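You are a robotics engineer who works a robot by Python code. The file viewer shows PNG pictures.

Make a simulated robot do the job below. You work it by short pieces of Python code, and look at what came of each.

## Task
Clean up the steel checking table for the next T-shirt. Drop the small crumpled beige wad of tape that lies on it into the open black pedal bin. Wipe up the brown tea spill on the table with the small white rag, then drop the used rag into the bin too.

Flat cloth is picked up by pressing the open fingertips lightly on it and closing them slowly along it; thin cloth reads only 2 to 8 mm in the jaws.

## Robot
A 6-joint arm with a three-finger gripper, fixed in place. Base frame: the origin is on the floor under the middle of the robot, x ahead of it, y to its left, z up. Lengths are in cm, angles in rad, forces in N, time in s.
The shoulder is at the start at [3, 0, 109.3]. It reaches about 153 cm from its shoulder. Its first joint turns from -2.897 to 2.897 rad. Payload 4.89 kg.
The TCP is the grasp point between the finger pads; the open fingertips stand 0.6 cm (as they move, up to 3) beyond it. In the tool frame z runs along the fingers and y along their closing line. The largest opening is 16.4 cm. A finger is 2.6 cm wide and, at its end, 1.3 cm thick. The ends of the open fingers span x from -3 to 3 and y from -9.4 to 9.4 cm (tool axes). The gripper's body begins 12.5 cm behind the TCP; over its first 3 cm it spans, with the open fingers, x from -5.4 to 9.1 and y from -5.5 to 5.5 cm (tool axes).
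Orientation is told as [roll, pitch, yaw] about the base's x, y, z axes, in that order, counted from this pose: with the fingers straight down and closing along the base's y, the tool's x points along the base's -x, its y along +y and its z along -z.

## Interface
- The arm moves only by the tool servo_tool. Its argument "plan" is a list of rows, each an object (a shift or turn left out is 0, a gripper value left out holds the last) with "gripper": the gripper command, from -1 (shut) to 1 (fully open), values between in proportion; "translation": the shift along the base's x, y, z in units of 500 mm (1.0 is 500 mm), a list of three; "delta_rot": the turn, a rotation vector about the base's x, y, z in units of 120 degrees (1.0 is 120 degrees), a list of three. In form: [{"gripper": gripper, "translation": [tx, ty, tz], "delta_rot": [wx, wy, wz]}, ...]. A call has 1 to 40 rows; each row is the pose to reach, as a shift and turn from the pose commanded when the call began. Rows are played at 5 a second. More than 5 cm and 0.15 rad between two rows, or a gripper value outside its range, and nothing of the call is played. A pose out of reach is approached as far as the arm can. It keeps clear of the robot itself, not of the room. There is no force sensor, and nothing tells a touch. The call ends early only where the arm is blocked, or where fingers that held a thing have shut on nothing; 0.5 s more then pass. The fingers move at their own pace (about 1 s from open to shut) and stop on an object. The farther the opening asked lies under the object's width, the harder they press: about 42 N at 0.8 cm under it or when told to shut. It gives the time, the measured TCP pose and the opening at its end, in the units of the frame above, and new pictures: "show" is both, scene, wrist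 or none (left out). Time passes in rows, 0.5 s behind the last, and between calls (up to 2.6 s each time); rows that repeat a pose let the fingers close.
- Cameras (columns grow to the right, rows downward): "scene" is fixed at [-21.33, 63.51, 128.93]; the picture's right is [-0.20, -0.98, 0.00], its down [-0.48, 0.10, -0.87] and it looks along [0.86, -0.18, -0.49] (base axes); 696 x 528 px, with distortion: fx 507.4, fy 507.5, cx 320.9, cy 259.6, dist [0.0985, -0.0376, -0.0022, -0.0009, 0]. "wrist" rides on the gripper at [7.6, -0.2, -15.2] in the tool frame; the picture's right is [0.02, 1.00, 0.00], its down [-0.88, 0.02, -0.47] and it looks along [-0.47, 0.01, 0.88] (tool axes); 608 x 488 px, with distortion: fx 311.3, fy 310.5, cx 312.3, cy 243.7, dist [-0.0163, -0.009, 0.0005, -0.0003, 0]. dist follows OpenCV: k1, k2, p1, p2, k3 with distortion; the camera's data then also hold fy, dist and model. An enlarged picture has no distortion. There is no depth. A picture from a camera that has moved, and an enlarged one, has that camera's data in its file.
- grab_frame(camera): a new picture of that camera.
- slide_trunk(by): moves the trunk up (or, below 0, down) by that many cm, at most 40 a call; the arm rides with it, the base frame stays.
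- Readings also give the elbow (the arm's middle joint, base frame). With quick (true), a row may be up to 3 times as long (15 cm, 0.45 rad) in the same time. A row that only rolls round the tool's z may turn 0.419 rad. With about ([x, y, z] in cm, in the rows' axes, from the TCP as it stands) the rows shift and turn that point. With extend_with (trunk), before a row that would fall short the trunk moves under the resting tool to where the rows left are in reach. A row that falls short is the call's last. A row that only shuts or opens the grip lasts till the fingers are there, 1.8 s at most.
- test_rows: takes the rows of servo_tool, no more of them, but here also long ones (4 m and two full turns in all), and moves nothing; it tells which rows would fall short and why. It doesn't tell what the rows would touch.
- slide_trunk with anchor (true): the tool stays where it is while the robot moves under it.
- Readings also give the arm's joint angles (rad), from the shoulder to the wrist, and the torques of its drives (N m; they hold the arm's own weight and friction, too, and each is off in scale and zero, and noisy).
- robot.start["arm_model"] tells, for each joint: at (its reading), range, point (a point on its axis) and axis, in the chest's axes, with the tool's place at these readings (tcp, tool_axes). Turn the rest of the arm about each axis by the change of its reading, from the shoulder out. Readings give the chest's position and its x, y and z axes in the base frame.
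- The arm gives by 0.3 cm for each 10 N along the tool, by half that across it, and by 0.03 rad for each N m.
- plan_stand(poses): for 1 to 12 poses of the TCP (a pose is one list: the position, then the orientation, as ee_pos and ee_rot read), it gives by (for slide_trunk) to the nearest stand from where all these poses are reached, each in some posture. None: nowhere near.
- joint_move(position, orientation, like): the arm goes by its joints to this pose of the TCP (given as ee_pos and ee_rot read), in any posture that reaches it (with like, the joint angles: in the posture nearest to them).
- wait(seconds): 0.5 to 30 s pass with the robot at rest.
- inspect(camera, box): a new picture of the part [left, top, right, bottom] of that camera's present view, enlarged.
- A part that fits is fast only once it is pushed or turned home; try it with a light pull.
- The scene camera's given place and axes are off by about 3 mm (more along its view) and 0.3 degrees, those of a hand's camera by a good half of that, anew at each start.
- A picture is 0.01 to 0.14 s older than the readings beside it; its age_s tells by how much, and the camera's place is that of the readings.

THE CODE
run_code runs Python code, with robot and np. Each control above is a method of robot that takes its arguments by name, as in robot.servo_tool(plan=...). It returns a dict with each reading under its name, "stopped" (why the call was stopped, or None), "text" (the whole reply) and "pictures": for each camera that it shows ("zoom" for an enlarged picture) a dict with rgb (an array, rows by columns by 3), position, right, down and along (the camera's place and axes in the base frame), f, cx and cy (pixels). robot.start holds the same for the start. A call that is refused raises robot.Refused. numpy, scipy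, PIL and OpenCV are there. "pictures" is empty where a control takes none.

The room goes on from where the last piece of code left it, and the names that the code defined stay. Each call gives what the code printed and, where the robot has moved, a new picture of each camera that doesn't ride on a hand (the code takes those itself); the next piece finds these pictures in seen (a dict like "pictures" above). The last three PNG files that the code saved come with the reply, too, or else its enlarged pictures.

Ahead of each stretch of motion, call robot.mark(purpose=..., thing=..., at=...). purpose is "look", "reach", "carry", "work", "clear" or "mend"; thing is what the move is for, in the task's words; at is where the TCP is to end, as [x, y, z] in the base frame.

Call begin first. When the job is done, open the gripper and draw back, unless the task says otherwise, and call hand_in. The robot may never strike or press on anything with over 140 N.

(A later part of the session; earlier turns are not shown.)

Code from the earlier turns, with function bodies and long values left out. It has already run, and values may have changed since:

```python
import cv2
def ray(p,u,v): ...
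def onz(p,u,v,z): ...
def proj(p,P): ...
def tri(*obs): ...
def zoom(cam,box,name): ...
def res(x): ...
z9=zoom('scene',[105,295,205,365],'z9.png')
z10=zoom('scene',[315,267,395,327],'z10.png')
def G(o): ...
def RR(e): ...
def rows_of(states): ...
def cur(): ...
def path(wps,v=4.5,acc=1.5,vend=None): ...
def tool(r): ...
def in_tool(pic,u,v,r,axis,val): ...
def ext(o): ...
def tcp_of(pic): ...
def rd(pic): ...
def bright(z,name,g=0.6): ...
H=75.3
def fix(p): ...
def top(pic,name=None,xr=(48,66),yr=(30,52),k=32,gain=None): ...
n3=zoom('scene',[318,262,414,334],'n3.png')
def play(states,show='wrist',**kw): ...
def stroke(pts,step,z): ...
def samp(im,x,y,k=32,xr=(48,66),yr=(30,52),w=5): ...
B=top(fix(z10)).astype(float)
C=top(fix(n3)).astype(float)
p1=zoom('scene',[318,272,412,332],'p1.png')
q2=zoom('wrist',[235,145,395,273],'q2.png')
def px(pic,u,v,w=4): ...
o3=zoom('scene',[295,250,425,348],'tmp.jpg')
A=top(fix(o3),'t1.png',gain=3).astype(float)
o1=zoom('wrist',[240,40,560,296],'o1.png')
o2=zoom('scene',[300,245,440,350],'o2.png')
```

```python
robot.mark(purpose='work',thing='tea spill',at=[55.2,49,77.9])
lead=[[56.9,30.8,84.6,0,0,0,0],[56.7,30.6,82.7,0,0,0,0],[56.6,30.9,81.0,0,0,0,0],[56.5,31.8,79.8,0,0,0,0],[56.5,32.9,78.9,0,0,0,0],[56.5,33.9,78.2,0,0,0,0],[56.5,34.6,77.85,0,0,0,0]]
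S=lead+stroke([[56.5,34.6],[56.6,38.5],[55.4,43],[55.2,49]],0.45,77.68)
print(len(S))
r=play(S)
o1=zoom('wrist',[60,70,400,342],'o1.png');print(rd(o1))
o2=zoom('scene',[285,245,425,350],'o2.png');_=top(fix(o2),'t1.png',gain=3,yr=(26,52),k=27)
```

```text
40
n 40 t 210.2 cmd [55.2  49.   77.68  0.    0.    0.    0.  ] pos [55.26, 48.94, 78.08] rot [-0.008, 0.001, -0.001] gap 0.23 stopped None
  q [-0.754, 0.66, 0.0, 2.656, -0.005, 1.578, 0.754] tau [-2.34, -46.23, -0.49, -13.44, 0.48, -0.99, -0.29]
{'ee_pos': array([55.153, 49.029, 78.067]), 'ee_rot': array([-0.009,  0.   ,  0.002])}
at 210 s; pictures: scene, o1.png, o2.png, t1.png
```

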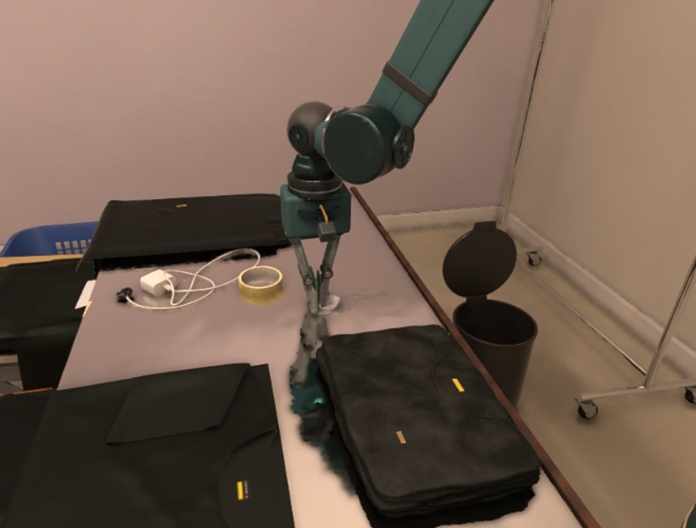

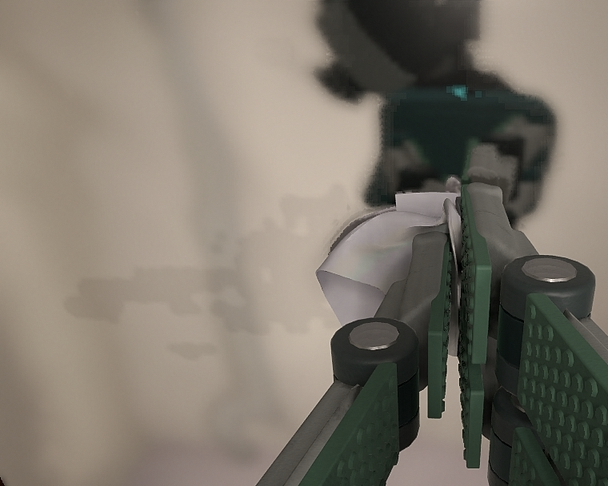

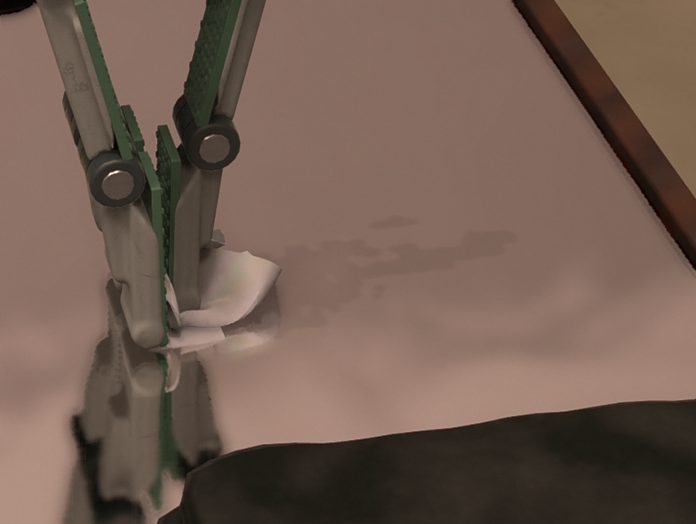

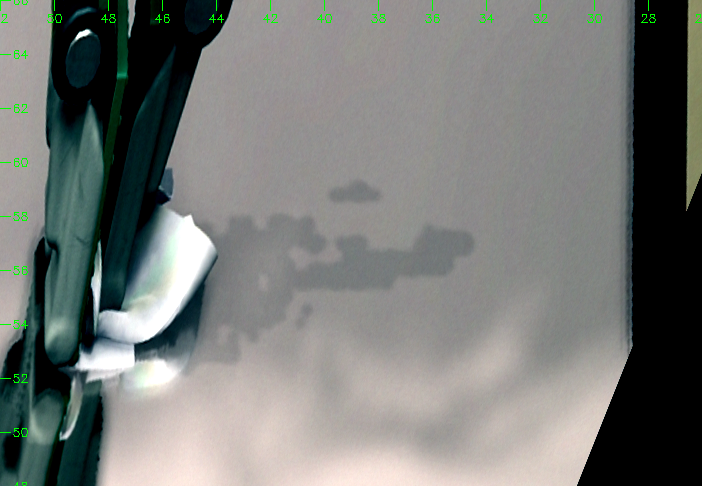

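```python
robot.mark(purpose='carry',thing='used rag',at=[93.2,-14.6,39.5])
S=path([[55.5,48.2,82,0,0,0,0],[60,38,88,0,0,0,0],[71,18,86,0,0,0,0],[85,-4,71,0,0,0,0],[92,-13.8,52,0,0,0,0],[93.2,-14.6,39.5,0,0,0,0]],v=4.6,acc=1.0)
print(len(S),robot.test_rows(plan=rows_of(S))['text'])
r=play(S)
w5=r['pictures']['wrist'];bright(w5,'w5.png')
o2=zoom('scene',[285,245,425,350],'o2.png');_=top(fix(o2),'t1.png',gain=3,yr=(26,52),k=27)
```

```text
28 every row is in reach
n 28 t 216.1 cmd [ 93.2 -14.6  39.5   0.    0.    0.    0. ] pos [93.27, -14.65, 39.59] rot [-0.002, 0.001, 0.002] gap 0.23 stopped None
  q [0.159, 1.408, 0.0, 2.707, -0.002, 1.571, -0.161] tau [-0.15, -72.59, -1.08, -12.58, -0.06, 0.45, -0.25]
at 216 s; pictures: scene, w5.png, o2.png, t1.png
```

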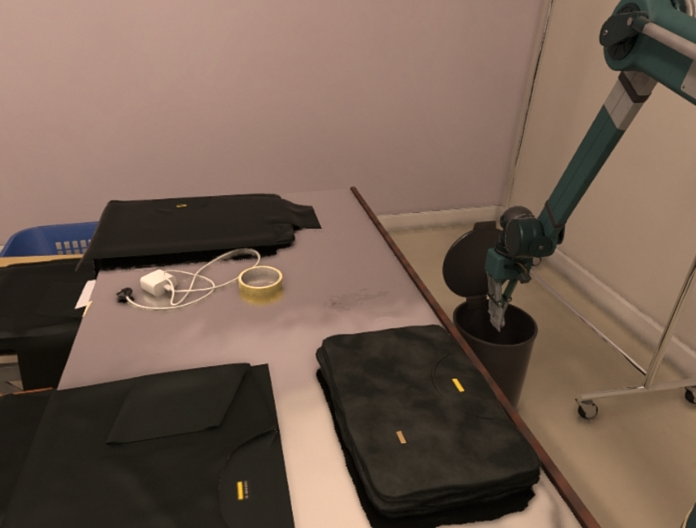

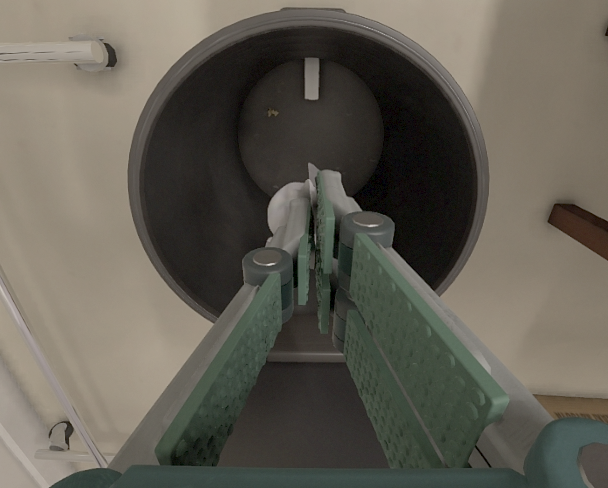

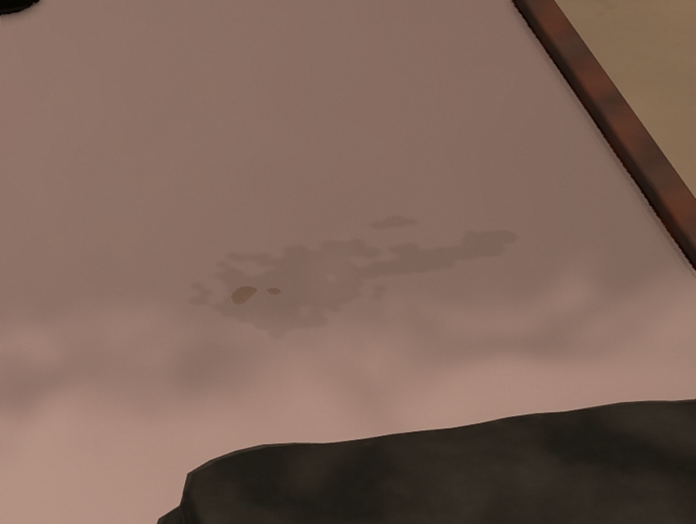

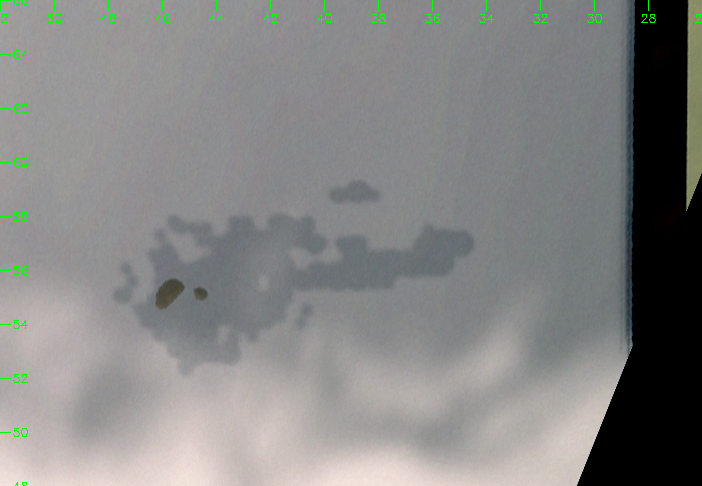

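```python
u1=zoom('scene',[318,284,370,323],'u1.png')
u2=zoom('scene',[465,290,531,340],'u2.png');bright(u2,'u2.png',0.7)
u3=zoom('wrist',[245,145,365,241],'u3.png');bright(u3,'u3.png',0.7)
```

```text
at 216 s; pictures: u1.png, u2.png, u3.png
```

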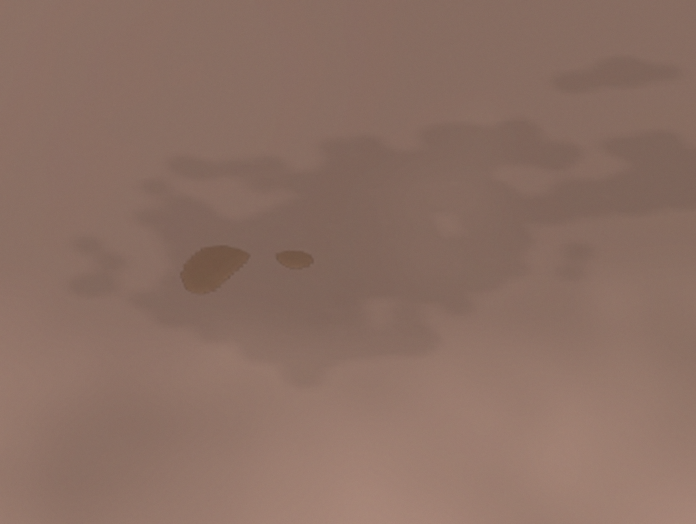

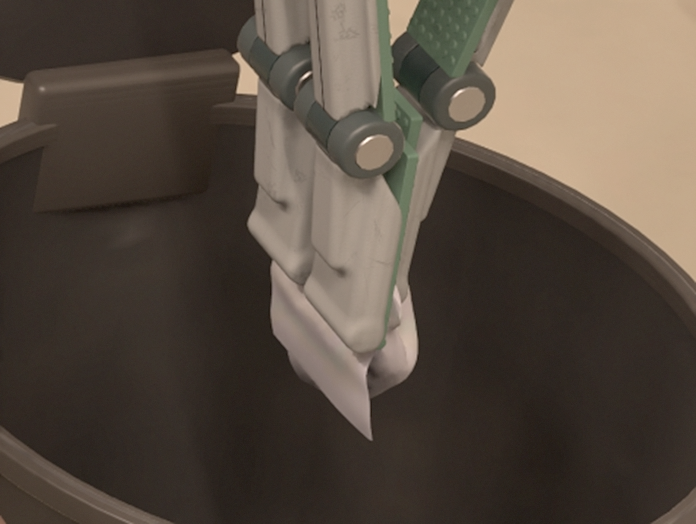

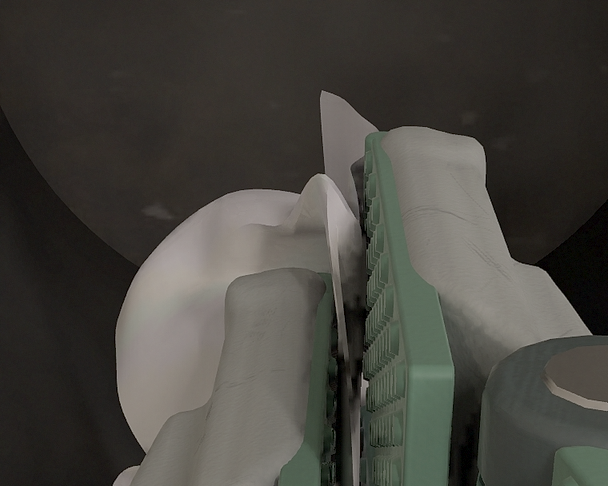

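```python
robot.mark(purpose='mend',thing='tea spill',at=[55.3,44.8,81.6])
S=path([[92,-13.8,52,0,0,0,0],[85,-4,71,0,0,0,0],[71,18,86,0,0,0,0],[58.5,37.5,86.5,0,0,0,0],[55.3,44.8,81.6,0,0,0,0]],v=4.6,acc=1.2,vend=0.7)
r=play(S)
o1=zoom('wrist',[230,110,400,246],'o1.png');print(rd(o1))
o2=zoom('scene',[300,262,380,322],'o2.png')
```

```text
n 27 t 221.8 cmd [55.3 44.8 81.6  0.   0.   0.   0. ] pos [55.23, 44.84, 81.52] rot [-0.004, -0.001, 0.002] gap 0.23 stopped None
  q [-0.71, 0.576, 0.0, 2.635, -0.002, 1.573, 0.709] tau [-0.73, -49.16, -1.25, -15.4, 0.03, 0.63, -0.2]
{'ee_pos': array([55.279, 44.762, 81.423]), 'ee_rot': array([-0.003, -0.002,  0.003])}
at 222 s; pictures: scene, o1.png, o2.png
```

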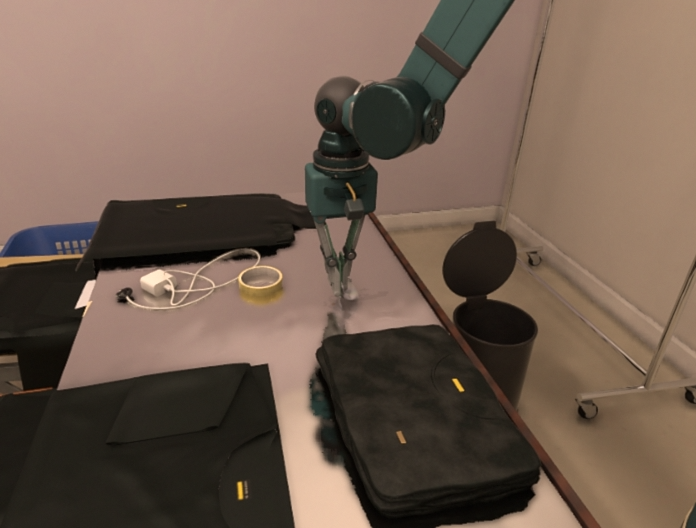

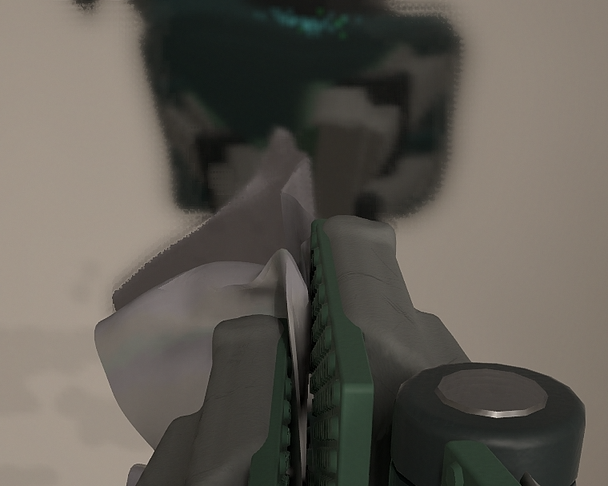

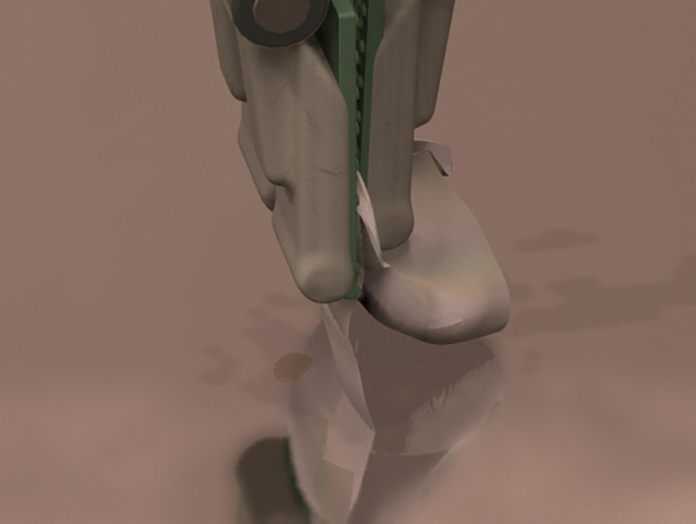

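```python
robot.mark(purpose='work',thing='tea spill',at=[55.3,47.6,79.4])
S=[]
for t in np.linspace(0,1,31)[1:]:
    S.append([55.3+1.2*np.sin(4*np.pi*t),44.8+2.8*min(1,1.4*t)**0.7,81.6-2.2*min(1,1.6*t)**0.7,0,0,0,0])
r=play(S)
o1=zoom('wrist',[200,110,400,270],'o1.png');print(rd(o1))
o2=zoom('scene',[295,268,375,328],'o2.png')
```

```text
n 30 t 228.2 cmd [55.3 47.6 79.4  0.   0.   0.   0. ] pos [55.35, 47.6, 79.37] rot [-0.002, 0.003, 0.002] gap 0.23 stopped None
  q [-0.738, 0.63, 0.0, 2.646, 0.002, 1.574, 0.737] tau [-2.28, -52.12, -0.11, -14.07, -0.06, 0.67, -0.21]
{'ee_pos': array([55.303, 47.68 , 79.318]), 'ee_rot': array([-0.003,  0.003,  0.003])}
at 228 s; pictures: scene, o1.png, o2.png
```

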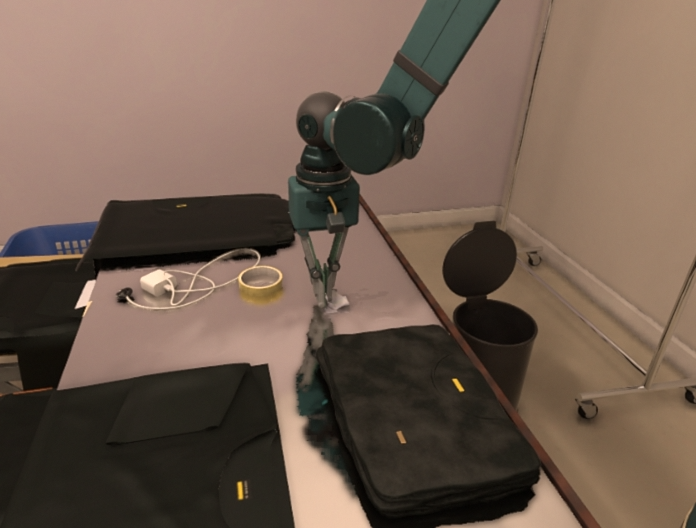

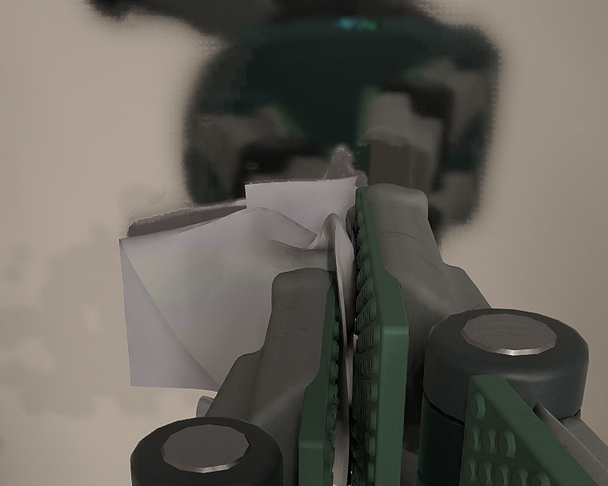

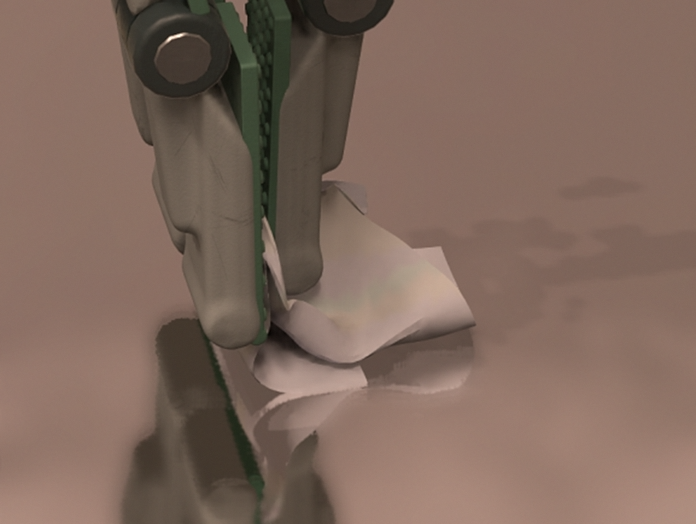

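```python
robot.mark(purpose='work',thing='tea spill',at=[55.2,45.8,77.9])
S=[[55.3,47.2,79.1,0,0,0,0],[55.3,46.6,78.7,0,0,0,0],[55.3,46.1,78.2,0,0,0,0],[55.3,45.9,77.85,0,0,0,0]]
for t in np.linspace(0,1,29)[1:]:
    S.append([55.2+1.3*np.sin(4*np.pi*t),45.9+0.7*np.sin(2*np.pi*t),77.78,0,0,0,0])
r=play(S,show='none')
o1=zoom('scene',[295,268,375,328],'o1.png')
if not r['stopped']:
    robot.mark(purpose='carry',thing='used rag',at=[93.2,-14.6,39.5])
    r=play(path([[55.3,45.6,81.5,0,0,0,0],[58.5,38,87,0,0,0,0]],v=3,acc=0.8,vend=1.5))
o2=zoom('scene',[285,245,425,350],'o2.png')
o3=zoom('wrist',[260,40,560,280],'o3.png')
```

```text
n 32 t 235.1 cmd [55.2  45.9  77.78  0.    0.    0.    0.  ] pos [55.21, 45.81, 78.05] rot [0.0, 0.003, 0.002] gap 0.23 stopped None
  q [-0.721, 0.641, 0.0, 2.686, 0.002, 1.574, 0.719] tau [-0.59, -45.41, -0.73, -12.56, -0.31, -0.38, -0.25]
n 8 t 237.1 cmd [58.5 38.  87.   0.   0.   0.   0. ] pos [58.59, 38.01, 86.92] rot [0.0, 0.002, 0.001] gap 0.23 stopped None
  q [-0.6, 0.471, 0.0, 2.552, 0.002, 1.573, 0.599] tau [-1.46, -45.5, -0.76, -15.89, -0.04, 0.68, -0.12]
at 237 s; pictures: scene, o1.png, o2.png, o3.png
```

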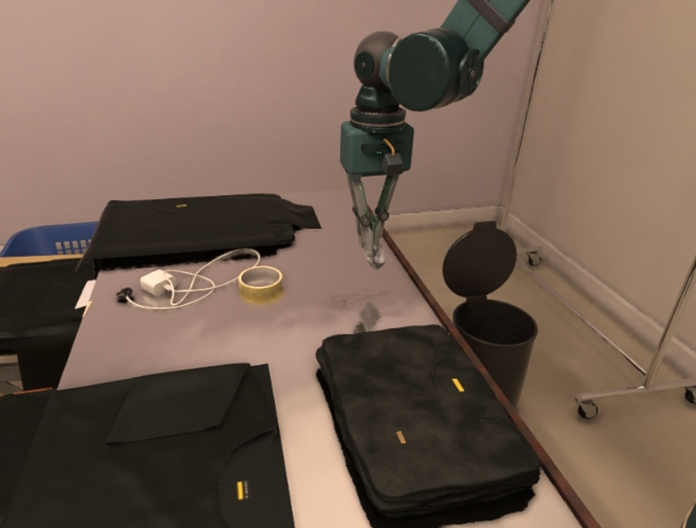

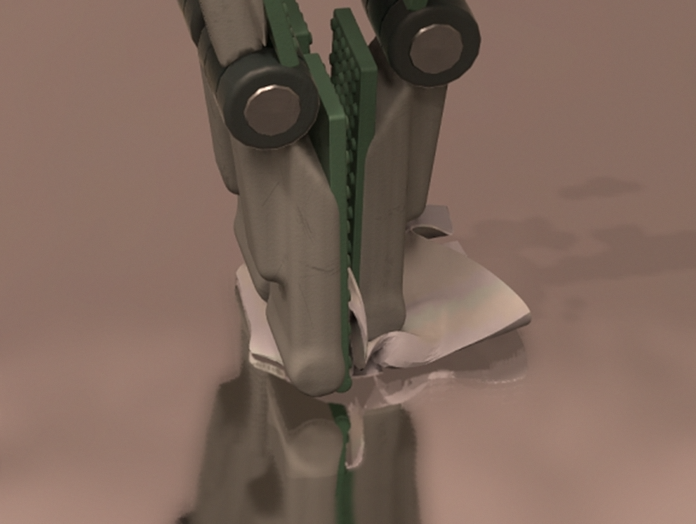

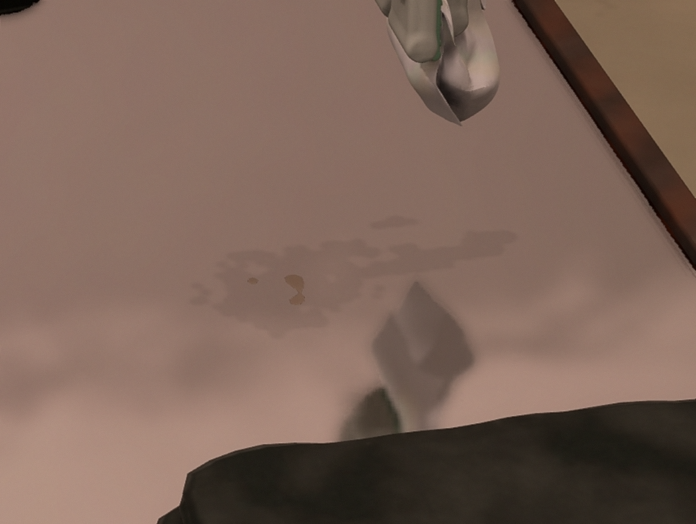

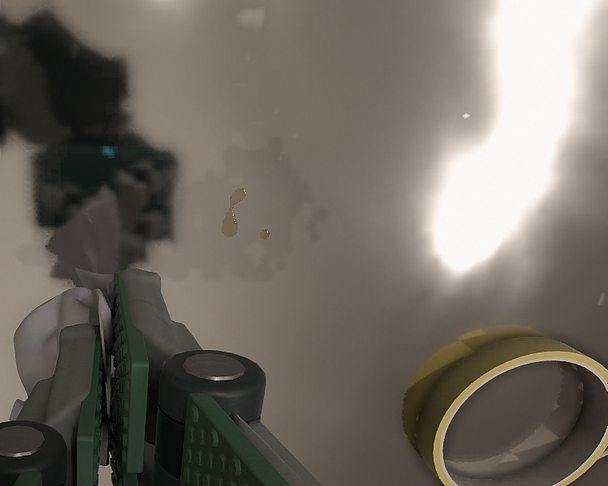

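```python
print([onz(o3,*q,H) for q in [(237,195),(230,225),(265,234)]])
robot.mark(purpose='work',thing='tea spill',at=[54.5,35.5,77.9])
S=list(path([[55.8,47.3,82.6,0,0,0,0],[55.4,48.0,81.0,0,0,0,0],[55.4,46.6,78.8,0,0,0,0],[55.5,45.6,77.8,0,0,0,0]],v=2.5,acc=1.2,vend=0.6))
c=np.array([55.1,43.9])
circ=[c+[1.7*np.cos(a),0.8*np.sin(a)] for a in np.arange(np.pi/3,-3*np.pi-.01,-np.pi/6)]
S+=stroke([[55.5,45.6]]+circ[:-2]+[[54.2,41],[54.3,35.5]],0.5,77.66)
print(len(S));k=min(40,len(S)//2+4)
r=play(S[:k],show='none')
if not r['stopped']:
    robot.mark(purpose='work',thing='tea spill',at=[57,31,86])
    r=play(S[k:]+[[54.4,35.0,78.1,0,0,0,0],[54.5,34.6,79,0,0,0,0],[54.7,34.2,80.5,0,0,0,0],[55.2,33.4,82.6,0,0,0,0],[56.1,32.2,84.6,0,0,0,0],[57,31,86,0,0,0,0]])
o2=zoom('scene',[285,245,425,350],'o2.png')
o3=zoom('wrist',[260,40,560,280],'o3.png')
```

```text
[array([54.74, 43.52, 75.3 ]), array([55.969, 43.373, 75.3  ]), array([56.312, 44.93 , 75.3  ])]
52
n 30 t 243.5 cmd [56.648 44.219 77.66   0.     0.     0.     0.   ] pos [56.61, 44.29, 77.89] rot [0.003, 0.005, 0.003] gap 0.23 stopped None
  q [-0.688, 0.642, 0.0, 2.686, 0.005, 1.574, 0.686] tau [-0.17, -47.16, -0.14, -11.54, -0.69, 0.06, -0.27]
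n 28 t 249.6 cmd [57. 31. 86.  0.  0.  0.  0.] pos [57.2, 30.82, 85.93] rot [-0.001, 0.002, 0.001] gap 0.23 stopped None
  q [-0.517, 0.436, 0.0, 2.618, 0.0, 1.573, 0.515] tau [-0.94, -42.05, -1.07, -15.17, 0.03, 0.69, -0.29]
at 250 s; pictures: scene, o2.png, o3.png
```

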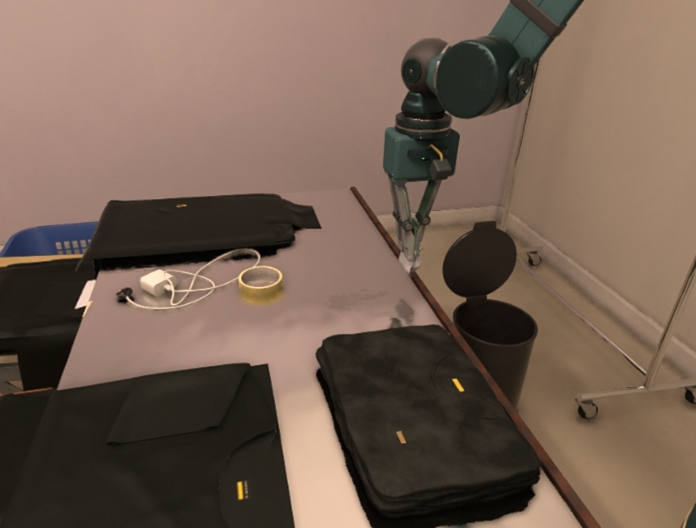

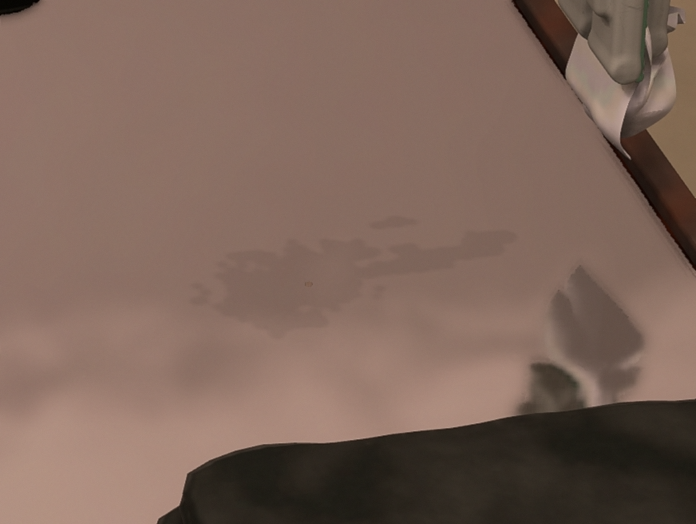

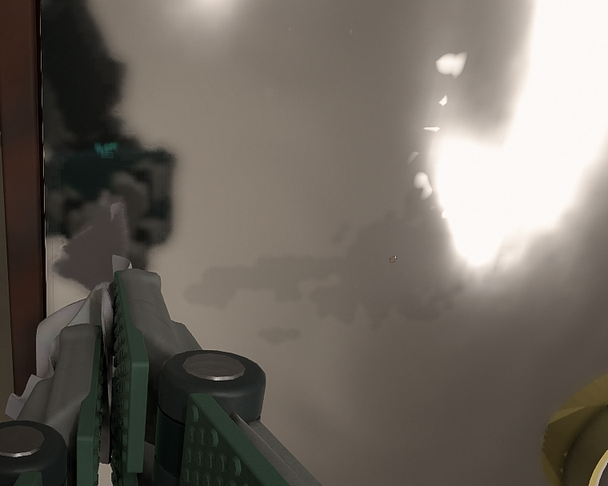

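```python
robot.mark(purpose='carry',thing='used rag',at=[93.2,-14.6,39.5])
S=path([[69,17,86.5,0,0,0,0],[85,-4,71,0,0,0,0],[92,-13.8,52,0,0,0,0],[93.2,-14.6,39.5,0,0,0,0]],v=4.6,acc=1.0)
r=play(S,show='none')
o2=zoom('scene',[285,245,425,350],'o2.png')
A=top(fix(o2)).astype(float);brown=(cv2.blur(A[...,2]/np.maximum(A[...,0],1),(3,3))<0.63)&(A[...,0]>60)
area=brown.sum()/32**2;print('brown cm2',area)
if not r['stopped'] and area<0.4:
    robot.mark(purpose='clear',thing='used rag',at=[93.2,-14.6,39.5])
    r=play([[93.2,-14.6,39.5,0,0,0,10.0]])
    bright(r['pictures']['wrist'],'w6.png')
```

```text
n 23 t 254.9 cmd [ 93.2 -14.6  39.5   0.    0.    0.    0. ] pos [93.27, -14.64, 39.4] rot [-0.003, 0.002, 0.001] gap 0.23 stopped None
  q [0.161, 1.41, 0.0, 2.709, -0.002, 1.573, -0.161] tau [-1.99, -74.05, -1.49, -12.8, 0.07, 0.47, -0.06]
brown cm2 0.0283203125
n 1 t 256.3 cmd [ 93.2 -14.6  39.5   0.    0.    0.   10. ] pos [93.23, -14.64, 39.4] rot [-0.003, 0.002, 0.001] gap 10.0 stopped None
  q [0.161, 1.41, 0.0, 2.71, -0.002, 1.571, -0.161] tau [-0.89, -73.26, 0.09, -13.12, 0.06, 0.49, -0.25]
at 257 s; pictures: scene, o2.png, w6.png
```

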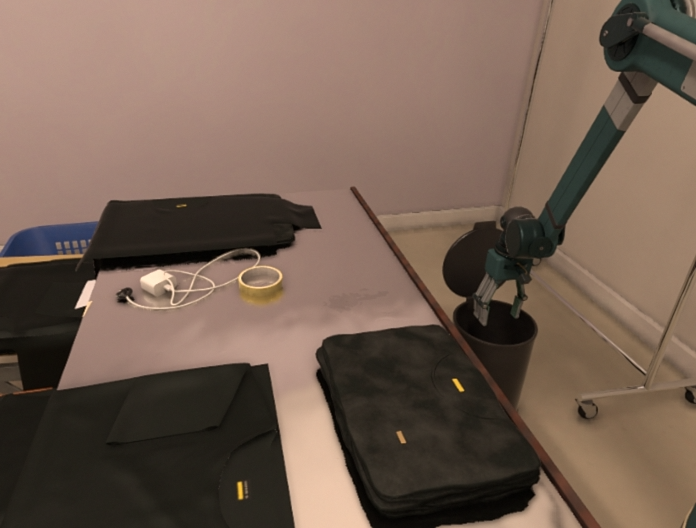

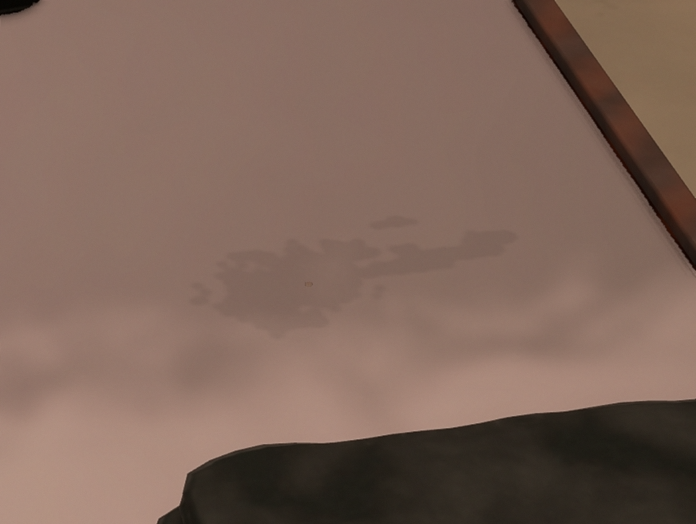

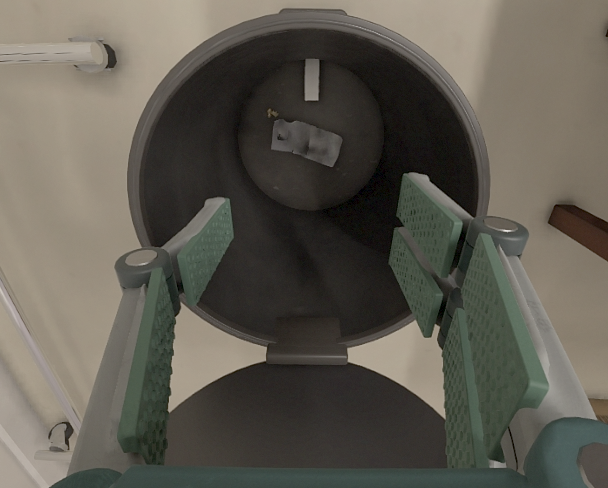

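```python
robot.mark(purpose='clear',thing='pedal bin',at=[85,-12.5,70])
r=play(path([[91.5,-14.2,52,0,0,0,13],[85,-12.5,70,0,0,0,16.4]],v=4.6,acc=1.2))
v1=zoom('wrist',[210,70,400,222],'v1.png');bright(v1,'v1.png')
v2=zoom('scene',[60,220,440,380],'v2.png')
```

```text
n 11 t 259.2 cmd [ 85.  -12.5  70.    0.    0.    0.   16.4] pos [85.1, -12.5, 70.03] rot [-0.003, 0.002, 0.0] gap 16.36 stopped None
  q [0.152, 0.878, 0.0, 2.616, -0.002, 1.573, -0.152] tau [-1.42, -62.61, -0.6, -14.68, 0.15, 0.64, -0.25]
at 259 s; pictures: scene, v1.png, v2.png
```

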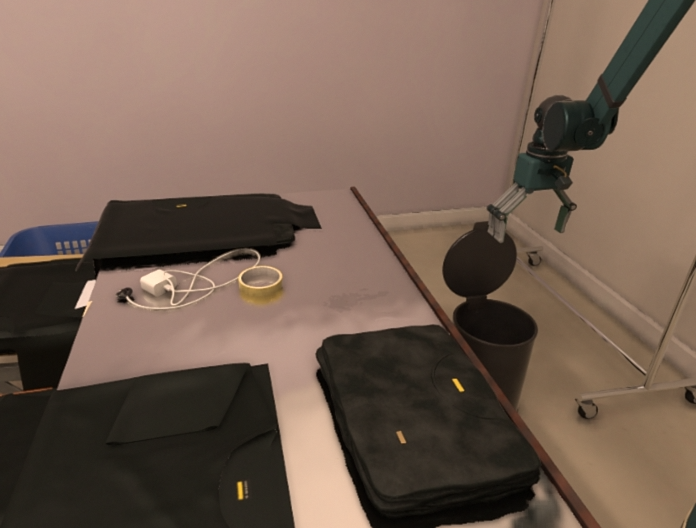

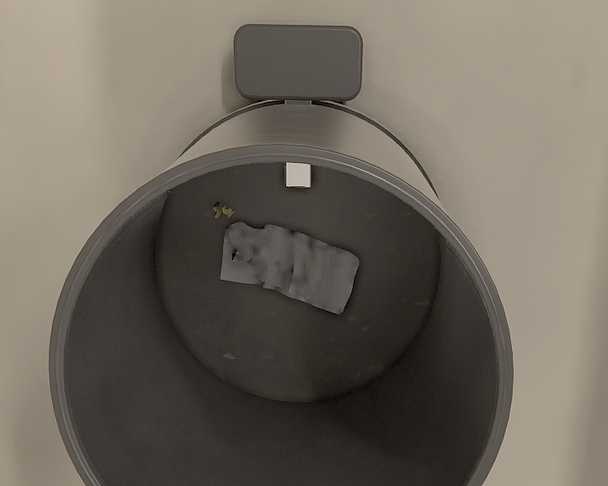

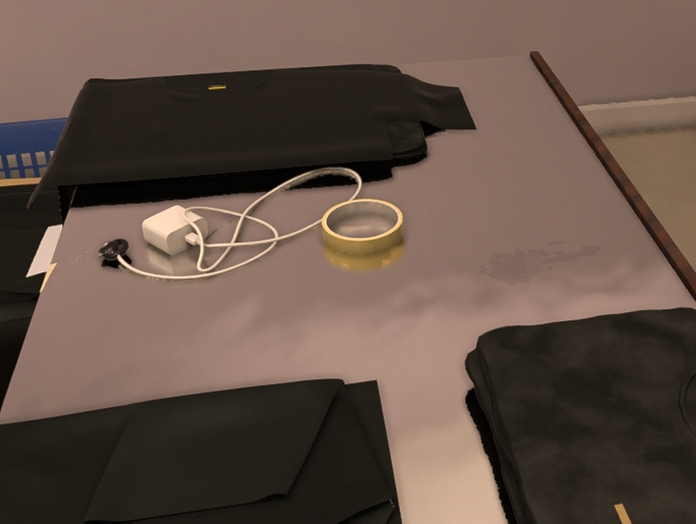

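Request:
hand_in()

```text
Handed in.
```

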